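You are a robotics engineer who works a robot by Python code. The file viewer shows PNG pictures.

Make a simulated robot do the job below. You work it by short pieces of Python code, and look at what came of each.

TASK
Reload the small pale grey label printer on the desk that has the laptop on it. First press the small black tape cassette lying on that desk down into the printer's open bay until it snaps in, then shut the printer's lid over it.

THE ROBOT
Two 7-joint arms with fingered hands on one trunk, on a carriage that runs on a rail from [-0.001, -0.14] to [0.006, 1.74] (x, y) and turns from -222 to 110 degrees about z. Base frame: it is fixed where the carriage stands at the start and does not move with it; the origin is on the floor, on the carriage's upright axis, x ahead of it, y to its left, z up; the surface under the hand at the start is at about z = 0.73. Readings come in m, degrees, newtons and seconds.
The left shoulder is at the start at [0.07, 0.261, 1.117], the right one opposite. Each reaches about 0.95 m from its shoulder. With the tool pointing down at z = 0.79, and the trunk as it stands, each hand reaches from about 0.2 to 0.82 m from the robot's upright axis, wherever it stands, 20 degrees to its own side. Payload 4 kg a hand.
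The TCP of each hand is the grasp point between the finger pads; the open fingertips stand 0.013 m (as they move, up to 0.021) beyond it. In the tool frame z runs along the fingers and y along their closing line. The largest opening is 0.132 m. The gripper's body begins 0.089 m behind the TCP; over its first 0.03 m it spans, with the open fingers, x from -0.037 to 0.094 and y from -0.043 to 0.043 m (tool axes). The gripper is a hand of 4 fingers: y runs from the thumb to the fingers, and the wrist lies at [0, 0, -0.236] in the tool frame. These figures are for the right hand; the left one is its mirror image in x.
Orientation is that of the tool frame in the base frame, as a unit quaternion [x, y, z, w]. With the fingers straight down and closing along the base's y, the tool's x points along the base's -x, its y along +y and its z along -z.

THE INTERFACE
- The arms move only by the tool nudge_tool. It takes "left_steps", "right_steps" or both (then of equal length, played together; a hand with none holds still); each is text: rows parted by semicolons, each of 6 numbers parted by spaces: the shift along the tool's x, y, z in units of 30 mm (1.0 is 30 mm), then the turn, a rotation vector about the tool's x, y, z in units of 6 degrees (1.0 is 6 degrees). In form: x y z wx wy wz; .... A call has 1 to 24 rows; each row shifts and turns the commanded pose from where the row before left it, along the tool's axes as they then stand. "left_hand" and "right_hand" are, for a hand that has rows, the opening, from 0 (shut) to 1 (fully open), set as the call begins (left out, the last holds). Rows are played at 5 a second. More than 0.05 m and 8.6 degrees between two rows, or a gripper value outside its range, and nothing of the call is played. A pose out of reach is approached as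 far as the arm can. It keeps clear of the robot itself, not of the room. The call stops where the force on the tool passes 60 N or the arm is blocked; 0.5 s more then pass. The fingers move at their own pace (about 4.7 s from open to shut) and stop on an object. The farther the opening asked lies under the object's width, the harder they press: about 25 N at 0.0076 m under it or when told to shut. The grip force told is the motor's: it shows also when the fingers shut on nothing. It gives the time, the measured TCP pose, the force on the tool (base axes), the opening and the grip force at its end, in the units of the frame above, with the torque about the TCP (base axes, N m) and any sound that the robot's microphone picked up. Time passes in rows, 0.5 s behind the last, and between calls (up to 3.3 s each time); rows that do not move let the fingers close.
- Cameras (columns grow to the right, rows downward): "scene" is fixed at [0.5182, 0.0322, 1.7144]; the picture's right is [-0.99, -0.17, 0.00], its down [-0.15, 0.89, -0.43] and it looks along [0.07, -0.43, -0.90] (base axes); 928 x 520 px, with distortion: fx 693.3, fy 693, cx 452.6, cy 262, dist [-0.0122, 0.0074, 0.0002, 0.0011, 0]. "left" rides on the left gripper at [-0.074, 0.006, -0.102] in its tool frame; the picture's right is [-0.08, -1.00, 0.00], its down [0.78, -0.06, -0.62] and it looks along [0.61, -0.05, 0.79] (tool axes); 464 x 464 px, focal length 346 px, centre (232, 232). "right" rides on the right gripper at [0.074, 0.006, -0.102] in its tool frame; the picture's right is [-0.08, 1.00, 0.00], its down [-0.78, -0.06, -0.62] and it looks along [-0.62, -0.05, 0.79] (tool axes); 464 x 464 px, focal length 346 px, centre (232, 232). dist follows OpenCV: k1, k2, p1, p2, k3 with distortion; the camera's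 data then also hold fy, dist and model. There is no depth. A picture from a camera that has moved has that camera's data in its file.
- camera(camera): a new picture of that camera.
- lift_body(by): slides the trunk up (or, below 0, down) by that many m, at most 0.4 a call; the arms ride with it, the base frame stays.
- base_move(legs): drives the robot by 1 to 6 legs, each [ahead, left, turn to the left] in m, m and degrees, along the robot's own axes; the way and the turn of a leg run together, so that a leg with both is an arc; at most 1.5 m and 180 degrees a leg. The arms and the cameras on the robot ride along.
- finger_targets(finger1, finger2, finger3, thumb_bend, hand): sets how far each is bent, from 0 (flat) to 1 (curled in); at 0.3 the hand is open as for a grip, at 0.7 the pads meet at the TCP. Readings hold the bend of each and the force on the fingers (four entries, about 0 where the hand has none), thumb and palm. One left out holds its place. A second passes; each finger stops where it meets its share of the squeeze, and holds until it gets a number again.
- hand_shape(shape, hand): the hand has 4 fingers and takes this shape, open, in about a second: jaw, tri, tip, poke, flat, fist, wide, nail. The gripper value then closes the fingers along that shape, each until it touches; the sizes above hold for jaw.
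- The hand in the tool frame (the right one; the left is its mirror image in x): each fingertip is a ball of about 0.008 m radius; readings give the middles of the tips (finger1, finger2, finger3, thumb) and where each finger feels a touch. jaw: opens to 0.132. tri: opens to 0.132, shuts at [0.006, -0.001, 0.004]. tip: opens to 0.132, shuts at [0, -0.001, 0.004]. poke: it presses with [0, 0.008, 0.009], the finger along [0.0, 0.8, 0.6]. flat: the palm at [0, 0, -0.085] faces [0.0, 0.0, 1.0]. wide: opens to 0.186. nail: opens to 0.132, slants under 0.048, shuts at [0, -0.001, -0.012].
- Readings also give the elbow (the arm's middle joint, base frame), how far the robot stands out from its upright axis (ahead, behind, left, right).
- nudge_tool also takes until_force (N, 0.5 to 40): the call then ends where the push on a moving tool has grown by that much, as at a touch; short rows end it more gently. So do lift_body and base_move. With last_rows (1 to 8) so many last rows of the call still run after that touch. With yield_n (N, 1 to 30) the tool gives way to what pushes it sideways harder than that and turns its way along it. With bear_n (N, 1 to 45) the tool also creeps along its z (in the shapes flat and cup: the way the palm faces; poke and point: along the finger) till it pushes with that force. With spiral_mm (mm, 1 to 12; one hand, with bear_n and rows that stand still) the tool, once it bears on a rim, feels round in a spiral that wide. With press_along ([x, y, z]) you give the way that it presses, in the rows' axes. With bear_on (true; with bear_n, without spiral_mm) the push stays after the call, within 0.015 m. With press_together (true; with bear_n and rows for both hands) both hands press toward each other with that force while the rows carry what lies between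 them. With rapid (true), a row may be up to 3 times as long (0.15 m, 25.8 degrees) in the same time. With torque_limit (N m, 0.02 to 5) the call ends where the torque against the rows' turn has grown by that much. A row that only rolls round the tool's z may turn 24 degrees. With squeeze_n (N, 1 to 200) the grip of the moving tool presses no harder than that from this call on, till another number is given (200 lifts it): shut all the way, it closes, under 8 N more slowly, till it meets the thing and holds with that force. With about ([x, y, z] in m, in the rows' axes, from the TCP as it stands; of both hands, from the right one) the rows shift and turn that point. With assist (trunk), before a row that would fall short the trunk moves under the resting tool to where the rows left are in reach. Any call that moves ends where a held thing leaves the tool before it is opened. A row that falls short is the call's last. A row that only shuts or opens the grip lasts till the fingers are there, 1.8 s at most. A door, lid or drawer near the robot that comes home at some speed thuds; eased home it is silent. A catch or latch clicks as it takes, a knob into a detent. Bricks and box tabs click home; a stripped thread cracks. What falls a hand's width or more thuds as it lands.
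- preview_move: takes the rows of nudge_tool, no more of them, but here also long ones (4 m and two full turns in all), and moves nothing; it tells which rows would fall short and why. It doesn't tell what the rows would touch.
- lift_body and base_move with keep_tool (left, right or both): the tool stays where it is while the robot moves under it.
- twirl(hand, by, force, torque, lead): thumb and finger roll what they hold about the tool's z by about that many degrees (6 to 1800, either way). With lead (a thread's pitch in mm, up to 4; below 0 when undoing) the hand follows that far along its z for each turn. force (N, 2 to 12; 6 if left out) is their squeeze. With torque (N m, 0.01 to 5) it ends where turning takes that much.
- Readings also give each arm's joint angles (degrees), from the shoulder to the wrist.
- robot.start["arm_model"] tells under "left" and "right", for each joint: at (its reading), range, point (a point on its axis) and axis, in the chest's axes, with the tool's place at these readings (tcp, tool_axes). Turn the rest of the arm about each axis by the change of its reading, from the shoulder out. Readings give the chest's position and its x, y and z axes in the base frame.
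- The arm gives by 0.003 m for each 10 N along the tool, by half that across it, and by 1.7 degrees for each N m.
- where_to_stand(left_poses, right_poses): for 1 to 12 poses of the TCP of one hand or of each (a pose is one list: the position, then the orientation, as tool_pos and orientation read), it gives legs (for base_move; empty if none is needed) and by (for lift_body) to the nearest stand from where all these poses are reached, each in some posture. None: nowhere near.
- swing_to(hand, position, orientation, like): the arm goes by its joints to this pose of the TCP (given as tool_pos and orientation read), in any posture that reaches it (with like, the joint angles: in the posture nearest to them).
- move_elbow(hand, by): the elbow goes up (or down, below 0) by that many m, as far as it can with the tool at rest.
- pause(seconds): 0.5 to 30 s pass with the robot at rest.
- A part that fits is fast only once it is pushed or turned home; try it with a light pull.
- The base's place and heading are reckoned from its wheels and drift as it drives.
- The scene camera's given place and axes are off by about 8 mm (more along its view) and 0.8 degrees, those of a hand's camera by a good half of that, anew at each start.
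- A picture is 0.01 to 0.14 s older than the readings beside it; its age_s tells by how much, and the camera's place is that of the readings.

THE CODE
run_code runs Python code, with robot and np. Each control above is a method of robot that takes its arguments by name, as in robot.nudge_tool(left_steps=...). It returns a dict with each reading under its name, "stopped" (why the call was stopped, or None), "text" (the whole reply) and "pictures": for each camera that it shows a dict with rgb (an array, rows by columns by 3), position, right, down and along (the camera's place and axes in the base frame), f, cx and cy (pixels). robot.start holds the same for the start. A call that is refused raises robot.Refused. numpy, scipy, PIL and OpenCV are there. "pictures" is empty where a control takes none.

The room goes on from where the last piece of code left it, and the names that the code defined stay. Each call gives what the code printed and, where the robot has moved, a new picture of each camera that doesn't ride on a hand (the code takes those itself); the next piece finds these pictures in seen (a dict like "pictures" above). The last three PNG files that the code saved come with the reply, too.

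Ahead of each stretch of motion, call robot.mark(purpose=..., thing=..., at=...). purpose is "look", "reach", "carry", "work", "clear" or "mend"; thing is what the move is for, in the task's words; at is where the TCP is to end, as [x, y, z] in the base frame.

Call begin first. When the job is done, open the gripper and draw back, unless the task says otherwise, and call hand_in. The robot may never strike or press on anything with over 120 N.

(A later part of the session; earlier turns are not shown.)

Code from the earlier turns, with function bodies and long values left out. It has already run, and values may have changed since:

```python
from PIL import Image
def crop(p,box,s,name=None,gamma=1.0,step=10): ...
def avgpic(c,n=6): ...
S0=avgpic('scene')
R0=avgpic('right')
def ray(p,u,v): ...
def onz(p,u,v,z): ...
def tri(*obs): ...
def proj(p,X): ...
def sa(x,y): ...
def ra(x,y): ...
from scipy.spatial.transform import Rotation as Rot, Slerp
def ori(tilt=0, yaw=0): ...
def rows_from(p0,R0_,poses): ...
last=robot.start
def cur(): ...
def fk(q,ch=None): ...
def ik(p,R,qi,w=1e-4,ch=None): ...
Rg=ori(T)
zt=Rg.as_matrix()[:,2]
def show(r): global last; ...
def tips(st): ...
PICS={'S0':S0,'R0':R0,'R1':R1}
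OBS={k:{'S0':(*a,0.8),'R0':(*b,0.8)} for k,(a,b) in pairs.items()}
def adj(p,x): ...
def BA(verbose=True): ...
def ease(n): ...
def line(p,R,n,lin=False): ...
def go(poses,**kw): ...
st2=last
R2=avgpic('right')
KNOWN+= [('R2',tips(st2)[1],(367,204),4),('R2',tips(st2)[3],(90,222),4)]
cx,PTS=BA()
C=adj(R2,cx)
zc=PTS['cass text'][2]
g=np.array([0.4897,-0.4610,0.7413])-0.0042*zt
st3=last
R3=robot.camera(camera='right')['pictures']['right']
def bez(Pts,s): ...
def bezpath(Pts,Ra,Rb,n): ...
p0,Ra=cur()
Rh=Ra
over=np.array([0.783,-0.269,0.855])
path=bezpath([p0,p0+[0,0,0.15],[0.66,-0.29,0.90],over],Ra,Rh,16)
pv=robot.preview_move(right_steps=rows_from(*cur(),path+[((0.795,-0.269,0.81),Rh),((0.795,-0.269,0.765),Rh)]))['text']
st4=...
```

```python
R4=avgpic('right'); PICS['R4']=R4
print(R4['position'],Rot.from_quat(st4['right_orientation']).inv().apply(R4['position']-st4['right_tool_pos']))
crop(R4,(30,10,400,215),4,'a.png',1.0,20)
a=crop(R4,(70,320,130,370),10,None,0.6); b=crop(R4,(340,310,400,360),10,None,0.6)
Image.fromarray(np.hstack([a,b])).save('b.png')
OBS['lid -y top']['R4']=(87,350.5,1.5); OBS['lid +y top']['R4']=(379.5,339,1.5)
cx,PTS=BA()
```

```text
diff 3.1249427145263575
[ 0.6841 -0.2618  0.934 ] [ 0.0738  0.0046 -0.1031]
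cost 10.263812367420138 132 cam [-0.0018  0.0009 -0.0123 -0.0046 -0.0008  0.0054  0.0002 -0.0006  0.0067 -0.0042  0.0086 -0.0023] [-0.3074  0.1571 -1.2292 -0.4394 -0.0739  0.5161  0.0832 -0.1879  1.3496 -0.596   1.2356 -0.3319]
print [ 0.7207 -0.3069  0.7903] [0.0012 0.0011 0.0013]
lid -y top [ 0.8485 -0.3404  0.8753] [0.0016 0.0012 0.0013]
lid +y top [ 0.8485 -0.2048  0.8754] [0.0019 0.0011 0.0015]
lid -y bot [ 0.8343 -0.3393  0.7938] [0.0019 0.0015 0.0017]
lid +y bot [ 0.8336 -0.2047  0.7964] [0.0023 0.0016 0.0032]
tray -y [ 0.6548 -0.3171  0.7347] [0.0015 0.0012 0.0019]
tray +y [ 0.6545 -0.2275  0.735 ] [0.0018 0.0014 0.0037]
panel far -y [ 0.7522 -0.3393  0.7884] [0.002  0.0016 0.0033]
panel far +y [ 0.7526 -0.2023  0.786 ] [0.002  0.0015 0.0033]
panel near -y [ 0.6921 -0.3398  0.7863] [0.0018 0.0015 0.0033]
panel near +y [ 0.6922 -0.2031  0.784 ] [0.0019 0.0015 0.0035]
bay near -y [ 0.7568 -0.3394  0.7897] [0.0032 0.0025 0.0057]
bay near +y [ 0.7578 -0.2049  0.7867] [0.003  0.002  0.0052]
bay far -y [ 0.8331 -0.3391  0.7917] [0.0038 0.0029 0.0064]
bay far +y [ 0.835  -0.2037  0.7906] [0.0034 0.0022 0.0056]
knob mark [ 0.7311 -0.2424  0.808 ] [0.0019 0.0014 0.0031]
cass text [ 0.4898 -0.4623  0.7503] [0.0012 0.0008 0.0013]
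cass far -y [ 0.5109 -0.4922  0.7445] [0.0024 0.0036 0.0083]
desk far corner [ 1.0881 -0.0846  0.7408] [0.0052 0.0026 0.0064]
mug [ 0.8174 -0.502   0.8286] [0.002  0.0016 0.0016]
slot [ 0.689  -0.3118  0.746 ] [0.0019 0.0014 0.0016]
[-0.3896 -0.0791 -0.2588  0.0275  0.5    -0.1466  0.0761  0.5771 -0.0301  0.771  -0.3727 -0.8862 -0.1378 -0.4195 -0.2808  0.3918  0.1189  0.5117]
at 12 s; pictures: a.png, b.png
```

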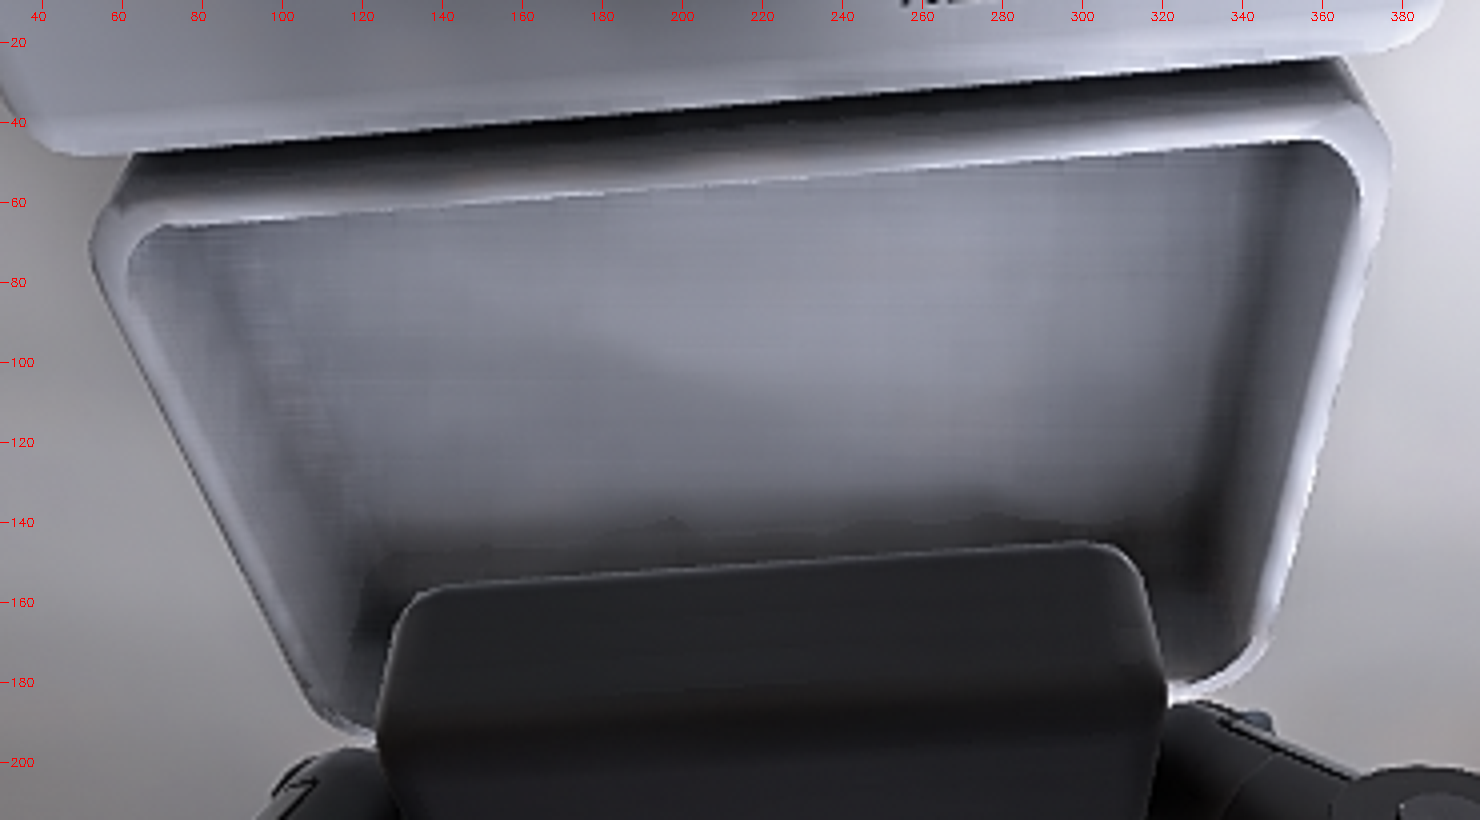

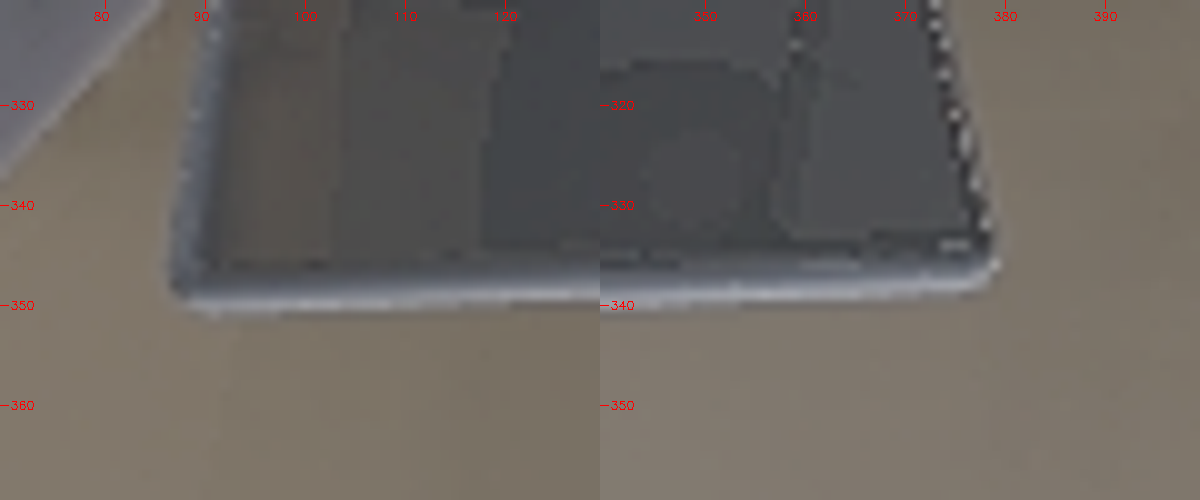

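```python
C=adj(R4,cx); CS=adj(S0,cx); C0=adj(R0,cx)
for z in (0.787,0.79,0.793):
    print('z',z)
    print(' near inner',[onz(C,*q,z)[:2] for q in [(80,65.8),(352,44.3)]], 'scene',onz(CS,324,319,z)[:2],'R0',onz(C0,290,241,z)[:2])
    print(' far inner',[onz(C,*q,z)[:2] for q in [(123,192.7),(324,180.3)]])
    print(' -y outer',[onz(C,*q,z)[:2] for q in [(53.5,80),(105,183)]])
    print(' +y outer',[onz(C,*q,z)[:2] for q in [(376.5,58),(347.5,168)]])
    print(' +y inner',[onz(C,*q,z)[:2] for q in [(369,62),(343,167)]], '-y inner',onz(C,61.5,80,z)[:2])
for z in (0.76,0.764,0.768,0.772): print(z,[onz(C,*q,z)[:2] for q in [(343,80),(333,130),(84,80),(110,130)]], onz(C0,290,262,z)[:2])
print('floor corner',tri((C,330,147),(C0,318,258.5),(CS,271,354)))
# cassette in hand
p4,Q4=cur(); zt4=p4[2]+0.0043
print('text',onz(C,225.3,236,zt4)-p4)
for q in [(124,196),(321.5,184),(153,259),(307.5,252)]: print('side',onz(C,*q,zt4-0.003)-p4)
for q in [(170,267),(297,259.5)]: print('far',onz(C,*q,zt4-0.001)-p4)
for q in [(145,155.5),(298,144.8)]: print('near bottom',onz(C,*q,zt4-0.018)-p4)
# finger joints in tool frame
def onx(p,u,v,x):
    o,d=ray(p,u,v); o=Q4.inv().apply(o-p4); d=Q4.inv().apply(d); return o+d*(x-o[0])/d[0]
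print([onx(C,*q,0.0095) for q in [(391,216),(421,220),(77,241),(43,250)]])
print(Q4.as_matrix(), Rot.from_quat(st3['right_orientation']).as_matrix())
```

```text
z 0.787
 near inner [array([ 0.7584, -0.3276]), array([ 0.7583, -0.216 ])] scene [ 0.7627 -0.2781] R0 [ 0.7615 -0.2711]
 far inner [array([ 0.8344, -0.3342]), array([ 0.8343, -0.2163])]
 -y outer [array([ 0.7635, -0.3414]), array([ 0.8257, -0.3418])]
 +y outer [array([ 0.7647, -0.2047]), array([ 0.8258, -0.2046])]
 +y inner [array([ 0.7661, -0.2074]), array([ 0.8248, -0.2072])] -y inner [ 0.7638 -0.338 ]
z 0.79
 near inner [array([ 0.7569, -0.3262]), array([ 0.7568, -0.217 ])] scene [ 0.762  -0.2771] R0 [ 0.7589 -0.2715]
 far inner [array([ 0.8314, -0.3327]), array([ 0.8313, -0.2173])]
 -y outer [array([ 0.7619, -0.3397]), array([ 0.8228, -0.3402])]
 +y outer [array([ 0.7631, -0.2059]), array([ 0.8229, -0.2058])]
 +y inner [array([ 0.7645, -0.2085]), array([ 0.822 , -0.2084])] -y inner [ 0.7622 -0.3364]
z 0.793
 near inner [array([ 0.7554, -0.3248]), array([ 0.7554, -0.2179])] scene [ 0.7612 -0.2761] R0 [ 0.7564 -0.272 ]
 far inner [array([ 0.8283, -0.3312]), array([ 0.8282, -0.2182])]
 -y outer [array([ 0.7604, -0.338 ]), array([ 0.8199, -0.3385])]
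 +y outer [array([ 0.7615, -0.2071]), array([ 0.82 , -0.207])]
 +y inner [array([ 0.7629, -0.2097]), array([ 0.8191, -0.2095])] -y inner [ 0.7606 -0.3348]
0.76 [array([ 0.7892, -0.2082]), array([ 0.8204, -0.2083]), array([ 0.7788, -0.3411]), array([ 0.8097, -0.3386])] [ 0.84   -0.2647]
0.764 [array([ 0.7869, -0.2095]), array([ 0.8173, -0.2096]), array([ 0.7767, -0.3392]), array([ 0.8068, -0.3367])] [ 0.8362 -0.2654]
0.768 [array([ 0.7845, -0.2108]), array([ 0.8142, -0.2108]), array([ 0.7746, -0.3373]), array([ 0.804 , -0.3349])] [ 0.8323 -0.2661]
0.772 [array([ 0.7822, -0.212 ]), array([ 0.8111, -0.2121]), array([ 0.7724, -0.3354]), array([ 0.8012, -0.3331])] [ 0.8285 -0.2668]
floor corner (array([ 0.8241, -0.2141,  0.7739]), [np.float64(0.0029494143524019015), np.float64(0.0024310406624115004), np.float64(0.005375707992915219)])
text [ 0.0054 -0.0028  0.0043]
side [-0.0147 -0.0331  0.0013]
side [-0.0147  0.0286  0.0013]
side [ 0.0224 -0.0333  0.0013]
side [0.0231 0.0283 0.0013]
far [ 0.0259 -0.027   0.0033]
far [0.0251 0.024  0.0033]
near bottom [-0.0178 -0.0276 -0.0137]
near bottom [-0.0181  0.0231 -0.0137]
[array([ 0.0095,  0.0459, -0.0178]), array([ 0.0095,  0.0532, -0.0204]), array([ 0.0095, -0.0442, -0.0207]), array([ 0.0095, -0.0529, -0.0238])]
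[[-0.9667  0.0008  0.2558]
 [-0.0008  1.     -0.0059]
 [-0.2558 -0.0059 -0.9667]] [[-0.9646  0.0003  0.2637]
 [-0.0003  1.     -0.002 ]
 [-0.2637 -0.002  -0.9646]]
at 12 s; pictures: none, as the robot has not moved
```

```python
robot.mark(purpose='carry',thing='tape cassette',at=[0.7925,-0.2705,0.782])
go(line([0.7925,-0.2705,0.811],Rh,7),right_hand=0.34)
st5=last; R5=robot.camera(camera='right')['pictures']['right']; crop(R5,(0,0,464,464),2,'a.png',0.7,20); print(tips(last))
```

```text
stopped: None
time_s: 13.5
right_tool_pos: [0.7944, -0.2723, 0.8114]
right_orientation: [0.001, 0.991, -0.001, 0.134]
right_contact_force: [0.4, 0.4, 0.3]
right_wrist_torque: [0.0, 0.02, 0.0]
right_gripper_width: 0.0543
right_grasp_force: 18.6
right_shape: tip
right_bend: [0.26, 0.54, 0.26, 0.53]
right_finger forces: [0.1, 17.0, 0.0, 0.0, 17.0, 0.1]
right_fingertips: [[0.0228, 0.0775, 0.0041], [0.0003, 0.0339, 0.0052], [-0.0222, 0.0775, 0.0046], [-0.0004, -0.0374, 0.0031]]
right_touch: [-, [-0.0005, 0.0289, 0.0048], -, [-0.0006, -0.0303, 0.0032]]
right_joint angles: [68.8, 19.6, -40.7, 41.8, -137.5, 84.3, 99.2]
right_elbow: [0.4144, -0.3661, 1.0085]
right joints allow a turn about the tool's z of: [80.0, -270.0]
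trunk travel left (down, up): [-0.594, 0.346]
robot x, y, heading: [-0.0, 0.0009, -0.0]
chest position: [0.0006, 0.0003, 1.116]
[[ 0.7737 -0.1948  0.8013]
 [ 0.7956 -0.2384  0.8062]
 [ 0.8172 -0.1948  0.8127]
 [ 0.7955 -0.3097  0.8086]]
at 14 s; pictures: scene, a.png
```

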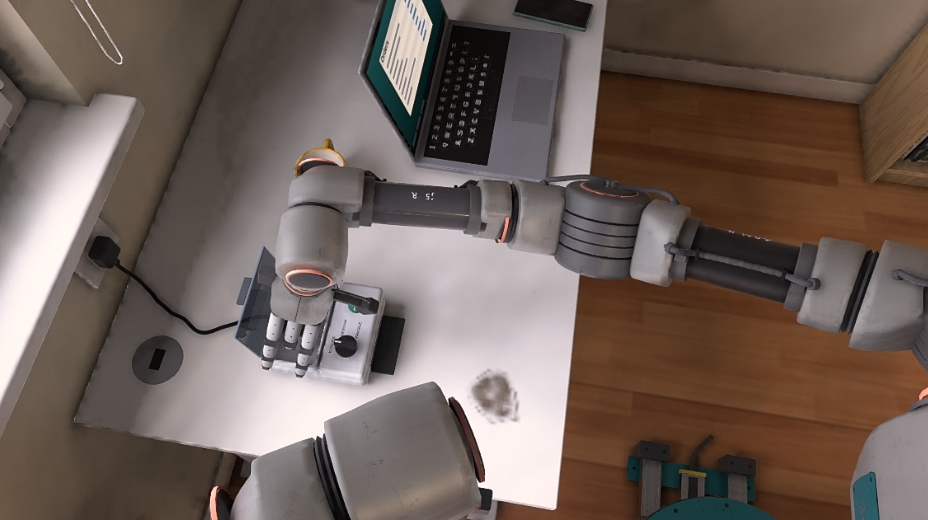

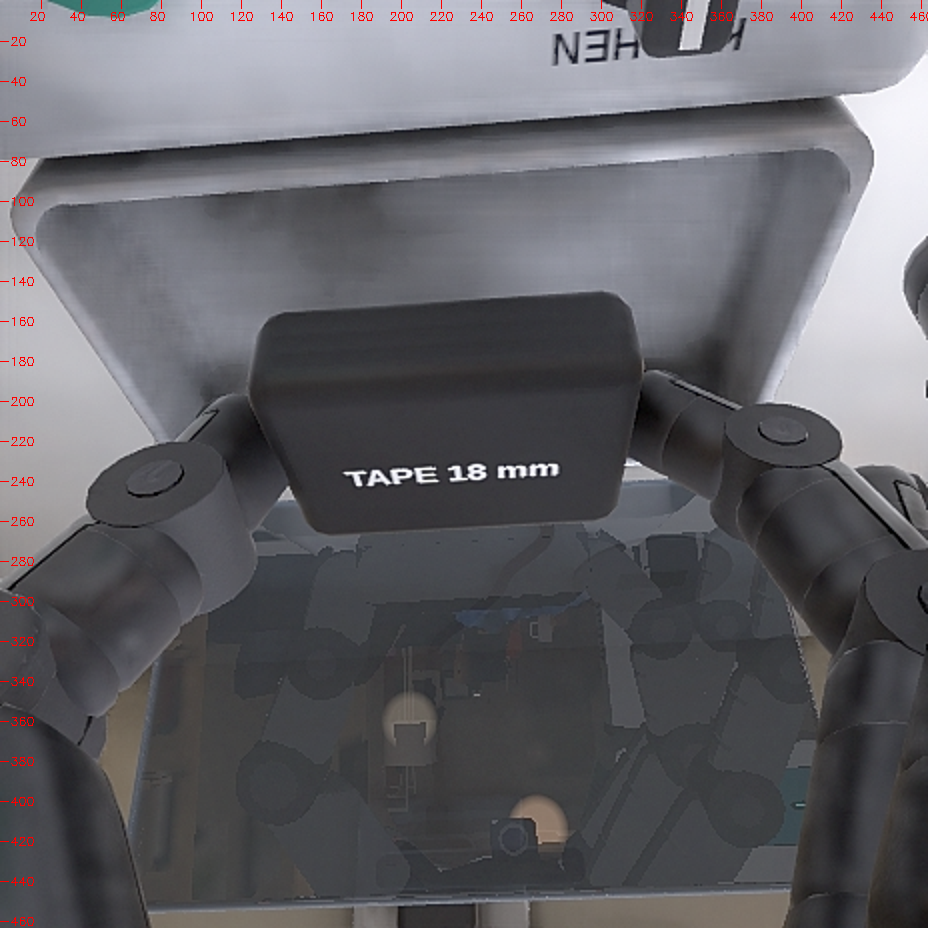

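```python
show(robot.finger_targets(finger1=0.0,finger3=0.0,hand='right'))
st5=last; R5=avgpic('right'); crop(R5,(0,0,464,464),2,'a.png',0.7,20); print(tips(last))
C=adj(R5,cx); print(R5['position'],Rot.from_quat(st5['right_orientation']).inv().apply(R5['position']-st5['right_tool_pos']))
for z in (0.787,0.79,0.793):
    print('z',z)
    print(' near inner',[onz(C,*q,z)[:2] for q in [(40,101.3),(400,74)]])
    print(' -y outer',[onz(C,*q,z)[:2] for q in [(8,117),(77,219)]])
    print(' +y outer',[onz(C,*q,z)[:2] for q in [(435,88),(388,198)]])
```

```text
stopped: None
time_s: 14.4
right_tool_pos: [0.7942, -0.2724, 0.8115]
right_orientation: [0.001, 0.991, -0.002, 0.134]
right_contact_force: [0.0, 0.5, -0.2]
right_mean force: [-0.18, -0.36, -0.45]
right_wrist_torque: [0.01, 0.02, 0.0]
right_gripper_width: 0.1253
right_grasp_force: 16.9
right_shape: fingers
right_bend: [0.03, 0.54, 0.03, 0.53]
right_finger forces: [0.0, 16.9, 0.0, 0.0, 17.0, 0.0]
right_fingertips: [[0.0234, 0.1009, -0.0112], [0.0003, 0.0339, 0.0052], [-0.0229, 0.1009, -0.0106], [-0.0004, -0.0374, 0.0031]]
right_touch: [-, [0.0006, 0.0291, 0.0045], -, [-0.0003, -0.0301, 0.0026]]
right_joint angles: [68.7, 19.6, -40.7, 41.9, -137.5, 84.3, 99.2]
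right_elbow: [0.4144, -0.3661, 1.0085]
trunk travel left (down, up): [-0.594, 0.346]
robot x, y, heading: [-0.0, 0.0009, -0.0]
chest position: [0.0005, 0.0003, 1.116]
diff 5.3754567355330956
[[ 0.7689 -0.1714  0.8157]
 [ 0.7954 -0.2385  0.8063]
 [ 0.8137 -0.1715  0.8274]
 [ 0.7953 -0.3098  0.8088]]
[ 0.6946 -0.266   0.8892] [ 0.0754  0.0059 -0.1014]
z 0.787
 near inner [array([ 0.7583, -0.3276]), array([ 0.758 , -0.2176])]
 -y outer [array([ 0.7629, -0.3406]), array([ 0.816 , -0.3409])]
 +y outer [array([ 0.7635, -0.2052]), array([ 0.8143, -0.2046])]
z 0.79
 near inner [array([ 0.7565, -0.3257]), array([ 0.7562, -0.2191])]
 -y outer [array([ 0.761 , -0.3383]), array([ 0.8124, -0.3386])]
 +y outer [array([ 0.7616, -0.2071]), array([ 0.8108, -0.2065])]
z 0.793
 near inner [array([ 0.7547, -0.3238]), array([ 0.7544, -0.2206])]
 -y outer [array([ 0.759, -0.336]), array([ 0.8088, -0.3363])]
 +y outer [array([ 0.7596, -0.2089]), array([ 0.8073, -0.2084])]
at 14 s; pictures: scene, a.png
```

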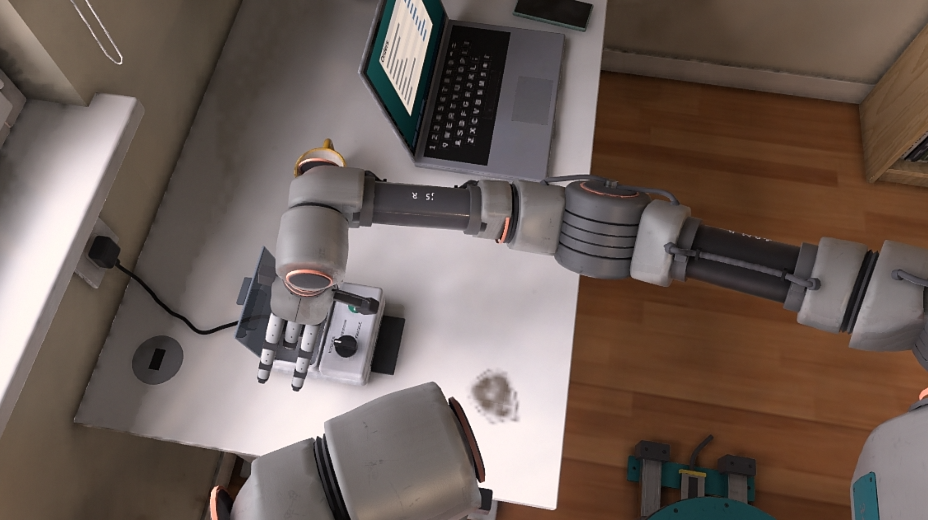

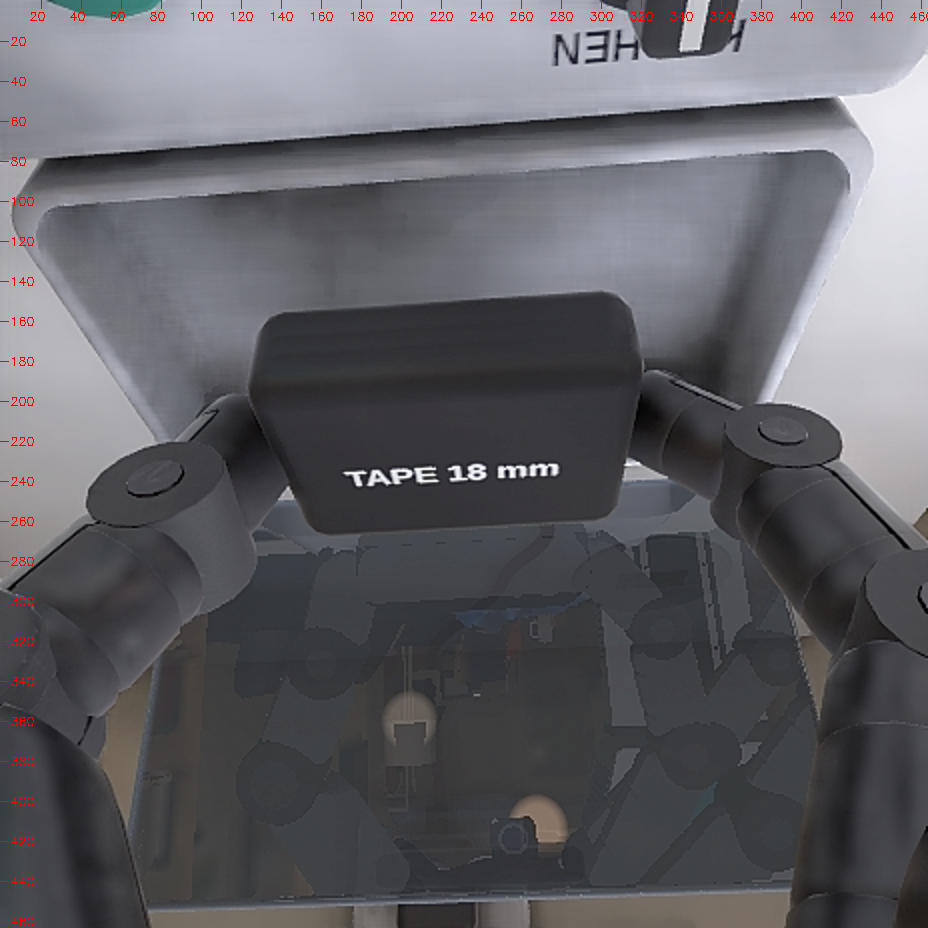

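```python
robot.mark(purpose='carry',thing='tape cassette',at=[0.794,-0.2707,0.78])
p5,Q5=cur()
Qd=Rot.from_quat(st3['right_orientation'])
poses=[(np.array([0.794,p5[1]+(-0.2707-p5[1])*min(1,(i+1)/3),z]),Qd) for i,z in enumerate([0.807,0.802,0.797,0.792,0.788,0.785,0.782,0.779,0.776,0.773,0.770])]
go(poses,until_force=5)
st6=last; R6=robot.camera(camera='right')['pictures']['right']; crop(R6,(0,0,464,464),2,'a.png',0.7,20); print(tips(last))
```

```text
stopped: stopped in row 11 (right hand): the force on the tool changed by as much as was asked; the commanded pose now lies on the row's line, as far along as the tool got
time_s: 17.0
right_tool_pos: [0.7937, -0.2682, 0.7793]
right_orientation: [0.001, 0.991, 0.002, 0.134]
right_contact_force: [-0.1, 0.3, -0.1]
right_wrist_torque: [-0.05, -0.01, 0.02]
right_gripper_width: 0.1282
right_grasp_force: 17.5
right_shape: fingers
right_bend: [0.0, 0.54, 0.0, 0.53]
right_finger forces: [0.1, 18.0, 0.0, 0.0, 17.9, 0.1]
right_fingertips: [[0.0231, 0.103, -0.0129], [0.0003, 0.0339, 0.0052], [-0.0233, 0.1029, -0.0131], [-0.0004, -0.0374, 0.0031]]
right_touch: [-, [-0.0001, 0.0296, 0.0052], -, [-0.0002, -0.0302, 0.0031]]
right_joint angles: [66.9, 18.7, -40.9, 39.4, -137.5, 80.6, 98.6]
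right_elbow: [0.4075, -0.3611, 0.9982]
right joints allow a turn about the tool's z of: [80.0, -270.0]
trunk travel left (down, up): [-0.594, 0.346]
robot x, y, heading: [-0.0, 0.0009, -0.0]
chest position: [0.0001, 0.0004, 1.1159]
stopped in row 11 (right hand): the force on the tool changed by as much as was asked; the commanded pose now lies on the row's line, as far along as the tool got
[[ 0.7682 -0.1652  0.786 ]
 [ 0.7948 -0.2343  0.7744]
 [ 0.8128 -0.1654  0.7986]
 [ 0.7949 -0.3056  0.7763]]
at 17 s; pictures: scene, a.png
```

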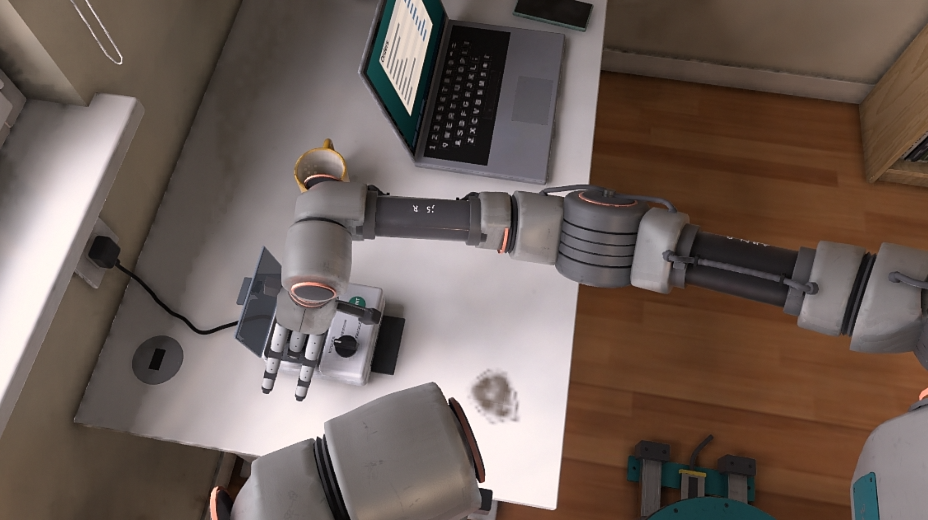

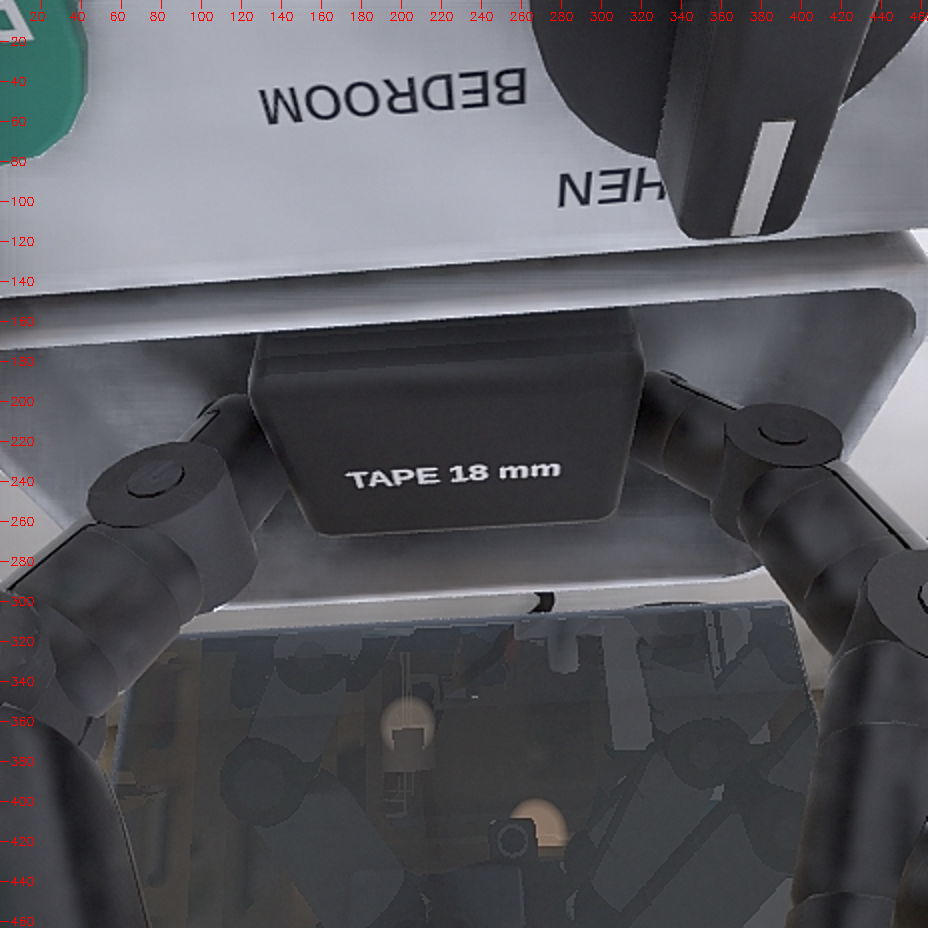

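```python
C=adj(R6,cx); print(R6['position'],Rot.from_quat(st6['right_orientation']).inv().apply(R6['position']-st6['right_tool_pos']))
for z in (0.784,0.786,0.788):
    print('z',z)
    print(' near inner',[onz(C,*q,z)[:2] for q in [(10,173.5),(425,144)]])
    print(' far outer',[onz(C,*q,z)[:2] for q in [(115,305.5),(355,289.5)]])
    print(' -y outer',[onz(C,*q,z)[:2] for q in [(0,235),(28,265)]])
    print(' +y outer',[onz(C,*q,z)[:2] for q in [(460,181),(426,232)]])
zt6=st6['right_tool_pos'][2]+0.005
print('text',onz(C,226,236.3,zt6))
for q in [(124,196),(321.5,184),(153,259),(307.5,252)]: print('side',onz(C,*q,zt6-0.003))
print('knob',tri((adj(R5,cx),345,24.5),(C,372,116)))
```

```text
[ 0.6947 -0.2649  0.8577] [ 0.0746  0.0035 -0.1019]
z 0.784
 near inner [array([ 0.7612, -0.3269]), array([ 0.7611, -0.2176])]
 far outer [array([ 0.8458, -0.3275]), array([ 0.8428, -0.2176])]
 -y outer [array([ 0.7876, -0.3461]), array([ 0.8068, -0.3473])]
 +y outer [array([ 0.7759, -0.2021]), array([ 0.8009, -0.2024])]
z 0.786
 near inner [array([ 0.7595, -0.3251]), array([ 0.7593, -0.219 ])]
 far outer [array([ 0.8416, -0.3257]), array([ 0.8387, -0.219 ])]
 -y outer [array([ 0.785 , -0.3438]), array([ 0.8037, -0.3449])]
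 +y outer [array([ 0.7737, -0.2039]), array([ 0.798 , -0.2042])]
z 0.788
 near inner [array([ 0.7577, -0.3233]), array([ 0.7575, -0.2204])]
 far outer [array([ 0.8374, -0.3239]), array([ 0.8345, -0.2204])]
 -y outer [array([ 0.7825, -0.3414]), array([ 0.8006, -0.3426])]
 +y outer [array([ 0.7715, -0.2058]), array([ 0.795, -0.206])]
text [ 0.7957 -0.2716  0.7843]
side [ 0.7757 -0.301   0.7813]
side [ 0.7762 -0.2413  0.7813]
side [ 0.812  -0.3013  0.7813]
side [ 0.8136 -0.2415  0.7813]
knob (array([ 0.7347, -0.243 ,  0.8061]), [np.float64(0.0005817608925656663), np.float64(0.0005817608925656374)])
at 17 s; pictures: none, as the robot has not moved
```

```python
p6,Q6=cur()
robot.mark(purpose='work',thing='tape cassette',at=[0.794,-0.270,0.774])
tp=p6+[0.0005,-0.0018,0]
go([(tp,Q6)]*6,bear_n=20,press_along=Q6.inv().apply([0,0,-1]).tolist())
st7=last; R7=robot.camera(camera='right')['pictures']['right']; crop(R7,(0,0,464,464),2,'a.png',0.7,20); print(tips(last))
```

```text
stopped: None
time_s: 18.6
right_tool_pos: [0.7938, -0.2695, 0.7783]
right_orientation: [0.0, 0.99, 0.001, 0.139]
right_contact_force: [-0.1, 0.5, 19.2]
right_mean force: [-0.55, 1.26, 17.25]
right_wrist_torque: [-0.09, 0.02, -0.05]
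right_gripper_width: 0.1274
right_grasp_force: 21.5
right_shape: fingers
right_bend: [0.01, 0.54, 0.0, 0.52]
right_finger forces: [0.0, 21.8, 0.0, 0.0, 21.7, 0.0]
right_fingertips: [[0.0231, 0.103, -0.0129], [0.0005, 0.0347, 0.0038], [-0.0233, 0.1029, -0.0131], [-0.0004, -0.0374, 0.0031]]
right_touch: [-, [0.0011, 0.0308, 0.0061], -, [0.0017, -0.0325, 0.0062]]
right_joint angles: [66.7, 18.7, -41.0, 39.0, -137.5, 79.8, 98.3]
right_elbow: [0.4105, -0.3594, 0.9973]
right joints allow a turn about the tool's z of: [80.0, -270.0]
trunk travel left (down, up): [-0.594, 0.346]
robot x, y, heading: [-0.0, 0.0009, -0.0]
chest position: [-0.0022, 0.0018, 1.117]
[[ 0.768  -0.1665  0.7845]
 [ 0.7944 -0.2348  0.7746]
 [ 0.8126 -0.1666  0.7975]
 [ 0.795  -0.3069  0.7754]]
at 19 s; pictures: scene, a.png
```

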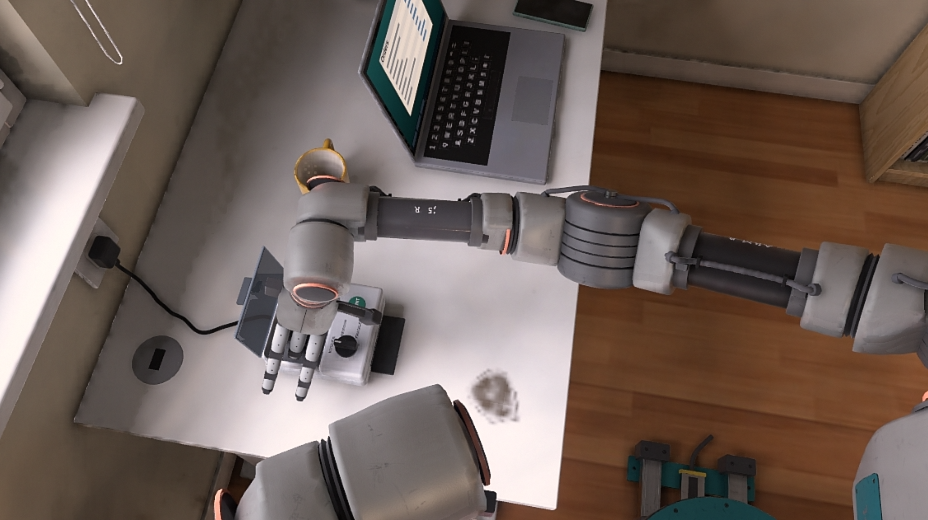

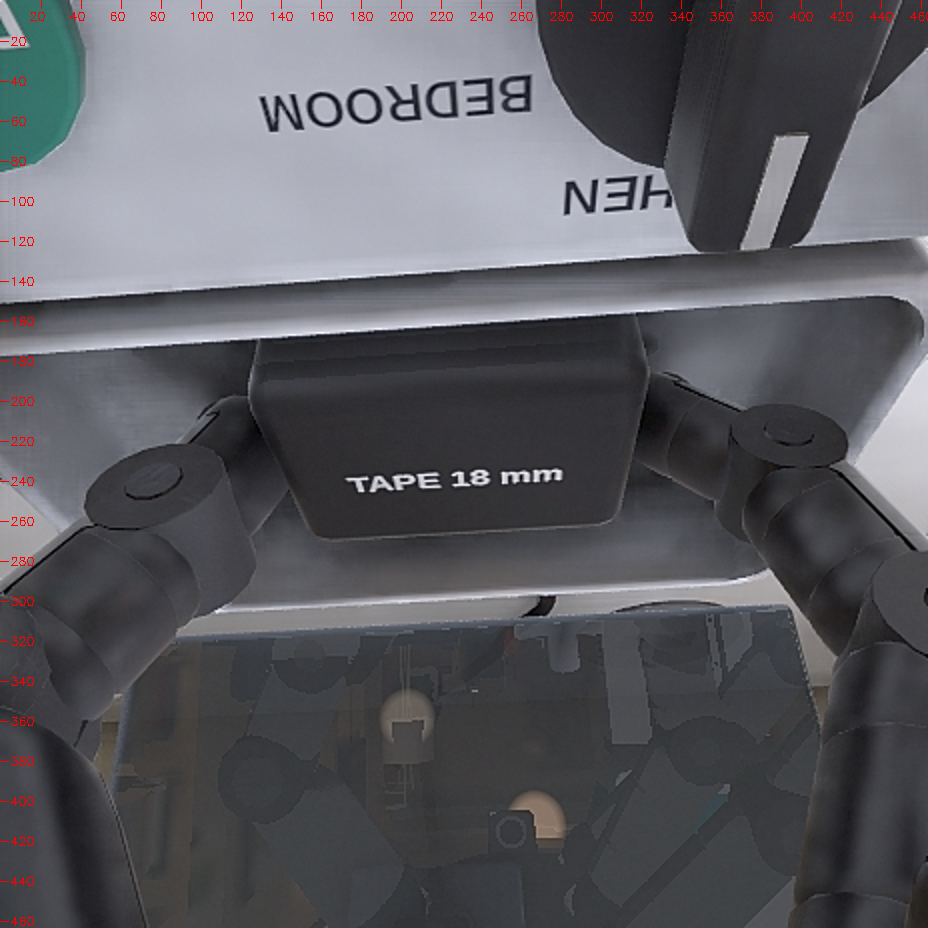

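```python
print([k for k in st7 if k not in robot.start],[k for k in st6 if k not in robot.start])
def rel(ds,**kw):
    p,Q=cur(); return go([(p+np.array(d),Q) for d in ds],**kw)
robot.mark(purpose='reach',thing='top of the tape cassette',at=[0.794,-0.271,0.80])
rel([(0,0,0.0055)])
show(robot.finger_targets(finger2=0.49,thumb_bend=0.485,hand='right'))
R8=robot.camera(camera='right')['pictures']['right']; crop(R8,(0,0,464,464),2,'a.png',0.7,20); print(tips(last))
```

```text
['left_mean force', 'right_mean force', 'right_touch', "right joints allow a turn about the tool's z of"] ['right_touch', "right joints allow a turn about the tool's z of", 'stopped in row 11 (right hand)']
stopped: None
time_s: 19.3
right_tool_pos: [0.7941, -0.2698, 0.7785]
right_orientation: [-0.001, 0.991, 0.002, 0.137]
right_contact_force: [-0.4, 1.1, 9.5]
right_wrist_torque: [-0.05, 0.0, 0.0]
right_gripper_width: 0.127
right_grasp_force: 16.2
right_shape: fingers
right_bend: [0.02, 0.54, 0.02, 0.52]
right_finger forces: [0.1, 16.8, 0.0, 0.0, 15.5, 0.0]
right_fingertips: [[0.0232, 0.1021, -0.0126], [0.0005, 0.0347, 0.0038], [-0.0229, 0.1025, -0.0134], [-0.0004, -0.0374, 0.0031]]
right_touch: [-, [0.0009, 0.0293, 0.005], -, [0.0019, -0.031, 0.0039]]
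right_joint angles: [66.9, 18.7, -41.1, 39.0, -137.4, 80.0, 98.2]
right_elbow: [0.4105, -0.3594, 0.9973]
right joints allow a turn about the tool's z of: [80.0, -270.0]
trunk travel left (down, up): [-0.594, 0.346]
robot x, y, heading: [-0.0, 0.0009, -0.0]
chest position: [-0.0013, 0.0012, 1.1158]
stopped: None
time_s: 20.5
right_tool_pos: [0.7935, -0.2734, 0.7776]
right_orientation: [-0.001, 0.991, 0.001, 0.135]
right_contact_force: [-1.4, -2.6, 7.9]
right_mean force: [0.16, -1.14, 8.86]
right_wrist_torque: [0.22, 0.0, 0.04]
right_gripper_width: 0.1274
right_grasp_force: 4.2
right_shape: fingers
right_bend: [0.0, 0.46, 0.0, 0.52]
right_finger forces: [0.0, 6.7, 0.1, 0.0, 2.3, 0.0]
right_fingertips: [[0.0226, 0.1047, -0.0136], [0.0008, 0.0478, 0.0043], [-0.0227, 0.1037, -0.0137], [-0.0003, -0.0348, 0.0024]]
right_touch: [-, [0.0048, 0.0504, 0.0134], -, [0.0058, -0.038, 0.0114]]
right_joint angles: [66.9, 18.8, -41.1, 39.0, -137.4, 80.1, 98.2]
right_elbow: [0.4119, -0.3626, 0.9985]
trunk travel left (down, up): [-0.594, 0.346]
robot x, y, heading: [-0.0, 0.0009, -0.0]
chest position: [-0.0015, 0.0, 1.1175]
[[ 0.7679 -0.1688  0.7848]
 [ 0.7938 -0.2256  0.7733]
 [ 0.8115 -0.1697  0.7971]
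 [ 0.7945 -0.3082  0.7753]]
at 20 s; pictures: scene, a.png
```

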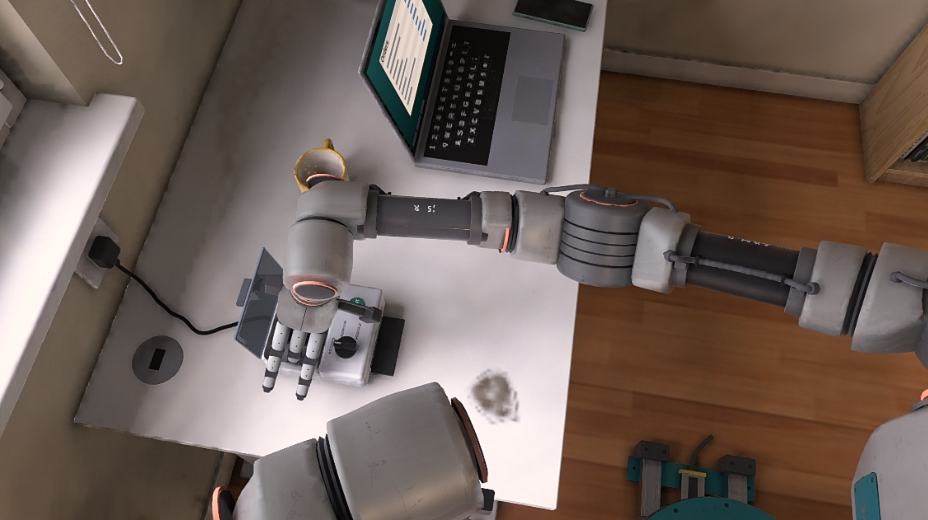

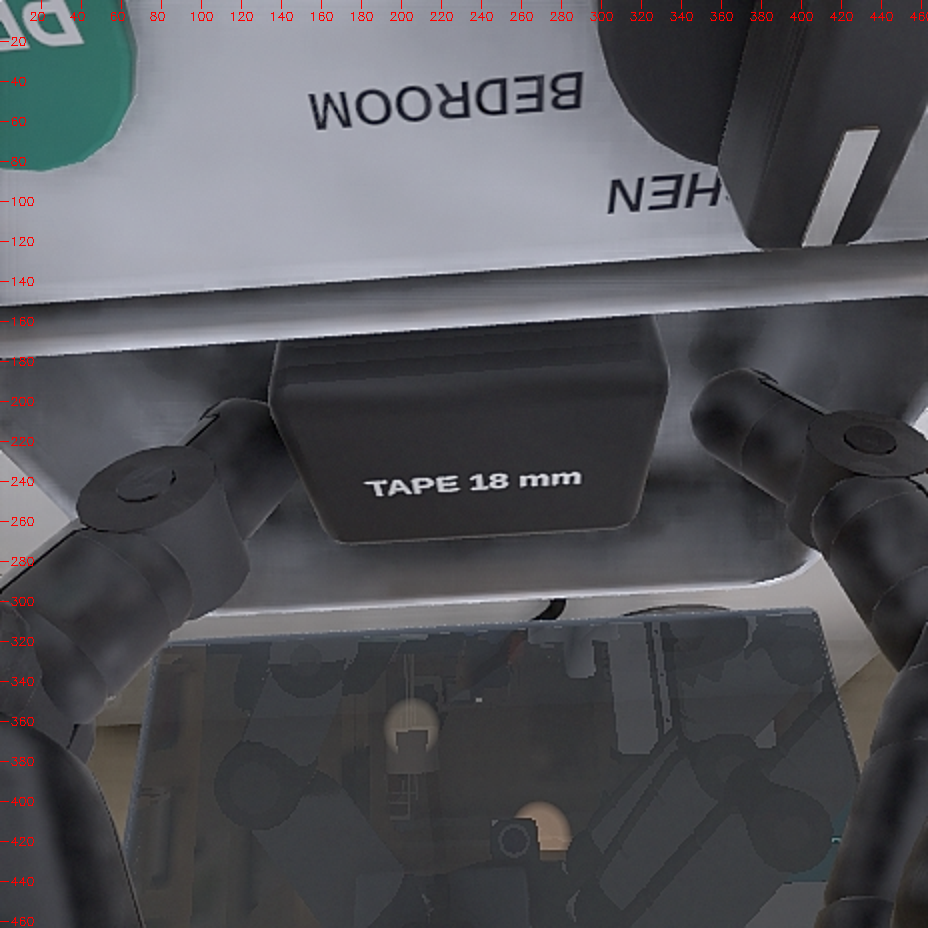

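```python
rel([(0,-0.002,0.005),(0,-0.003,0.014),(0,-0.003,0.025),(0,-0.0025,0.032)])
st9=last; R9=robot.camera(camera='right')['pictures']['right']; crop(R9,(0,0,464,464),2,'a.png',0.7,20); print(tips(last))
```

```text
stopped: stopped in row 4 (right hand): the held thing left the tool; the commanded pose is now the measured one
time_s: 21.4
right_tool_pos: [0.7928, -0.2747, 0.7972]
right_orientation: [-0.001, 0.991, 0.002, 0.134]
right_contact_force: [-0.1, -0.4, 0.3]
right_wrist_torque: [0.01, 0.06, 0.03]
right_gripper_width: 0.1367
right_grasp_force: 0.1
right_shape: fingers
right_bend: [0.0, 0.5, 0.0, 0.47]
right_finger forces: [0.0, 0.0, 0.0, 0.0, 0.1, 0.1]
right_fingertips: [[0.0226, 0.1047, -0.0136], [-0.0003, 0.0414, 0.0035], [-0.0227, 0.1037, -0.0137], [-0.0001, -0.0449, 0.0038]]
right_joint angles: [68.0, 19.7, -41.2, 40.8, -136.7, 82.4, 98.6]
right_elbow: [0.4084, -0.3708, 1.0073]
right joints allow a turn about the tool's z of: [80.0, -270.0]
trunk travel left (down, up): [-0.594, 0.346]
robot x, y, heading: [-0.0, 0.0009, -0.0]
chest position: [0.0002, 0.0003, 1.1182]
stopped in row 4 (right hand): the held thing left the tool; the commanded pose is now the measured one
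[[ 0.7671 -0.1701  0.8047]
 [ 0.7939 -0.2333  0.7941]
 [ 0.8108 -0.171   0.8168]
 [ 0.794  -0.3196  0.7934]]
at 21 s; pictures: scene, a.png
```

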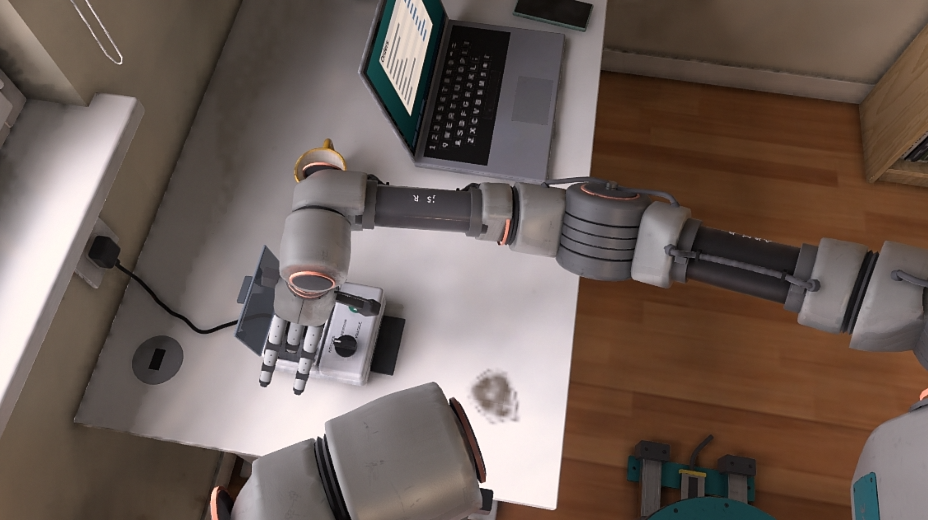

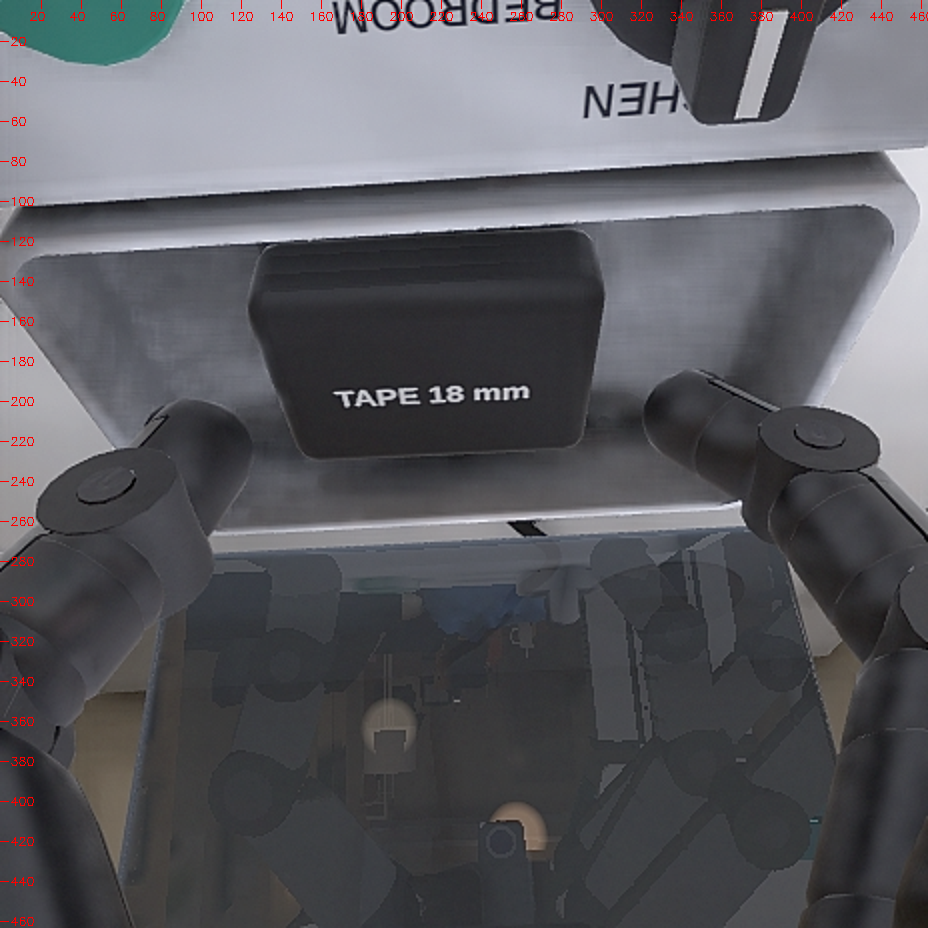

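```python
R9=avgpic('right'); C=adj(R9,cx); print(R9['position'],Rot.from_quat(st9['right_orientation']).inv().apply(R9['position']-st9['right_tool_pos']))
for z in (0.786,0.788):
    print('z',z)
    print(' near inner',[onz(C,*q,z)[:2] for q in [(30,126.5),(420,102.3)]])
    print(' far outer',[onz(C,*q,z)[:2] for q in [(115,267),(360,254.5)]])
    print(' -y outer',[onz(C,*q,z)[:2] for q in [(0,147),(57,221)]])
    print(' +y outer',[onz(C,*q,z)[:2] for q in [(457,117),(410,199)]])
print('text',tri((C,215.3,197),(adj(R8,cx),235.8,240.7)))
for zz in (0.783,0.785):
    print('text',onz(C,215.3,197,zz))
    for q in [(123.5,155),(301.5,145),(146.5,221),(291.7,216)]: print('side',onz(C,*q,zz-0.003))
    for q in [(160,229.3),(280,223.5)]: print('far',onz(C,*q,zz-0.001))
print('knob',onz(C,373,58,0.8061))
crop(R9,(0,60,464,300),3,'a.png',0.7,20);
```

```text
diff 7.239831054300436
[ 0.6953 -0.2697  0.8765] [ 0.0729  0.0055 -0.1023]
z 0.786
 near inner [array([ 0.7596, -0.3305]), array([ 0.7613, -0.2181])]
 far outer [array([ 0.8402, -0.3332]), array([ 0.8419, -0.2166])]
 -y outer [array([ 0.766 , -0.3435]), array([ 0.8032, -0.3436])]
 +y outer [array([ 0.7673, -0.2052]), array([ 0.8036, -0.2065])]
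z 0.788
 near inner [array([ 0.7582, -0.3291]), array([ 0.7599, -0.2193])]
 far outer [array([ 0.837 , -0.3317]), array([ 0.8386, -0.2178])]
 -y outer [array([ 0.7645, -0.3418]), array([ 0.8008, -0.3419])]
 +y outer [array([ 0.7657, -0.2067]), array([ 0.8012, -0.2079])]
text (array([ 0.782 , -0.2741,  0.7957]), [np.float64(0.004938105326163427), np.float64(0.004938105326163342)])
text [ 0.7986 -0.2804  0.783 ]
side [ 0.7776 -0.3096  0.78  ]
side [ 0.7788 -0.249   0.78  ]
side [ 0.8142 -0.3116  0.78  ]
side [ 0.817  -0.2496  0.78  ]
far [ 0.818  -0.3064  0.782 ]
far [ 0.8192 -0.2547  0.782 ]
text [ 0.7964 -0.2801  0.785 ]
side [ 0.7759 -0.3088  0.782 ]
side [ 0.7771 -0.2495  0.782 ]
side [ 0.8117 -0.3106  0.782 ]
side [ 0.8145 -0.25    0.782 ]
far [ 0.8154 -0.3056  0.784 ]
far [ 0.8165 -0.255   0.784 ]
knob [ 0.7363 -0.243   0.8061]
at 21 s; pictures: a.png
```

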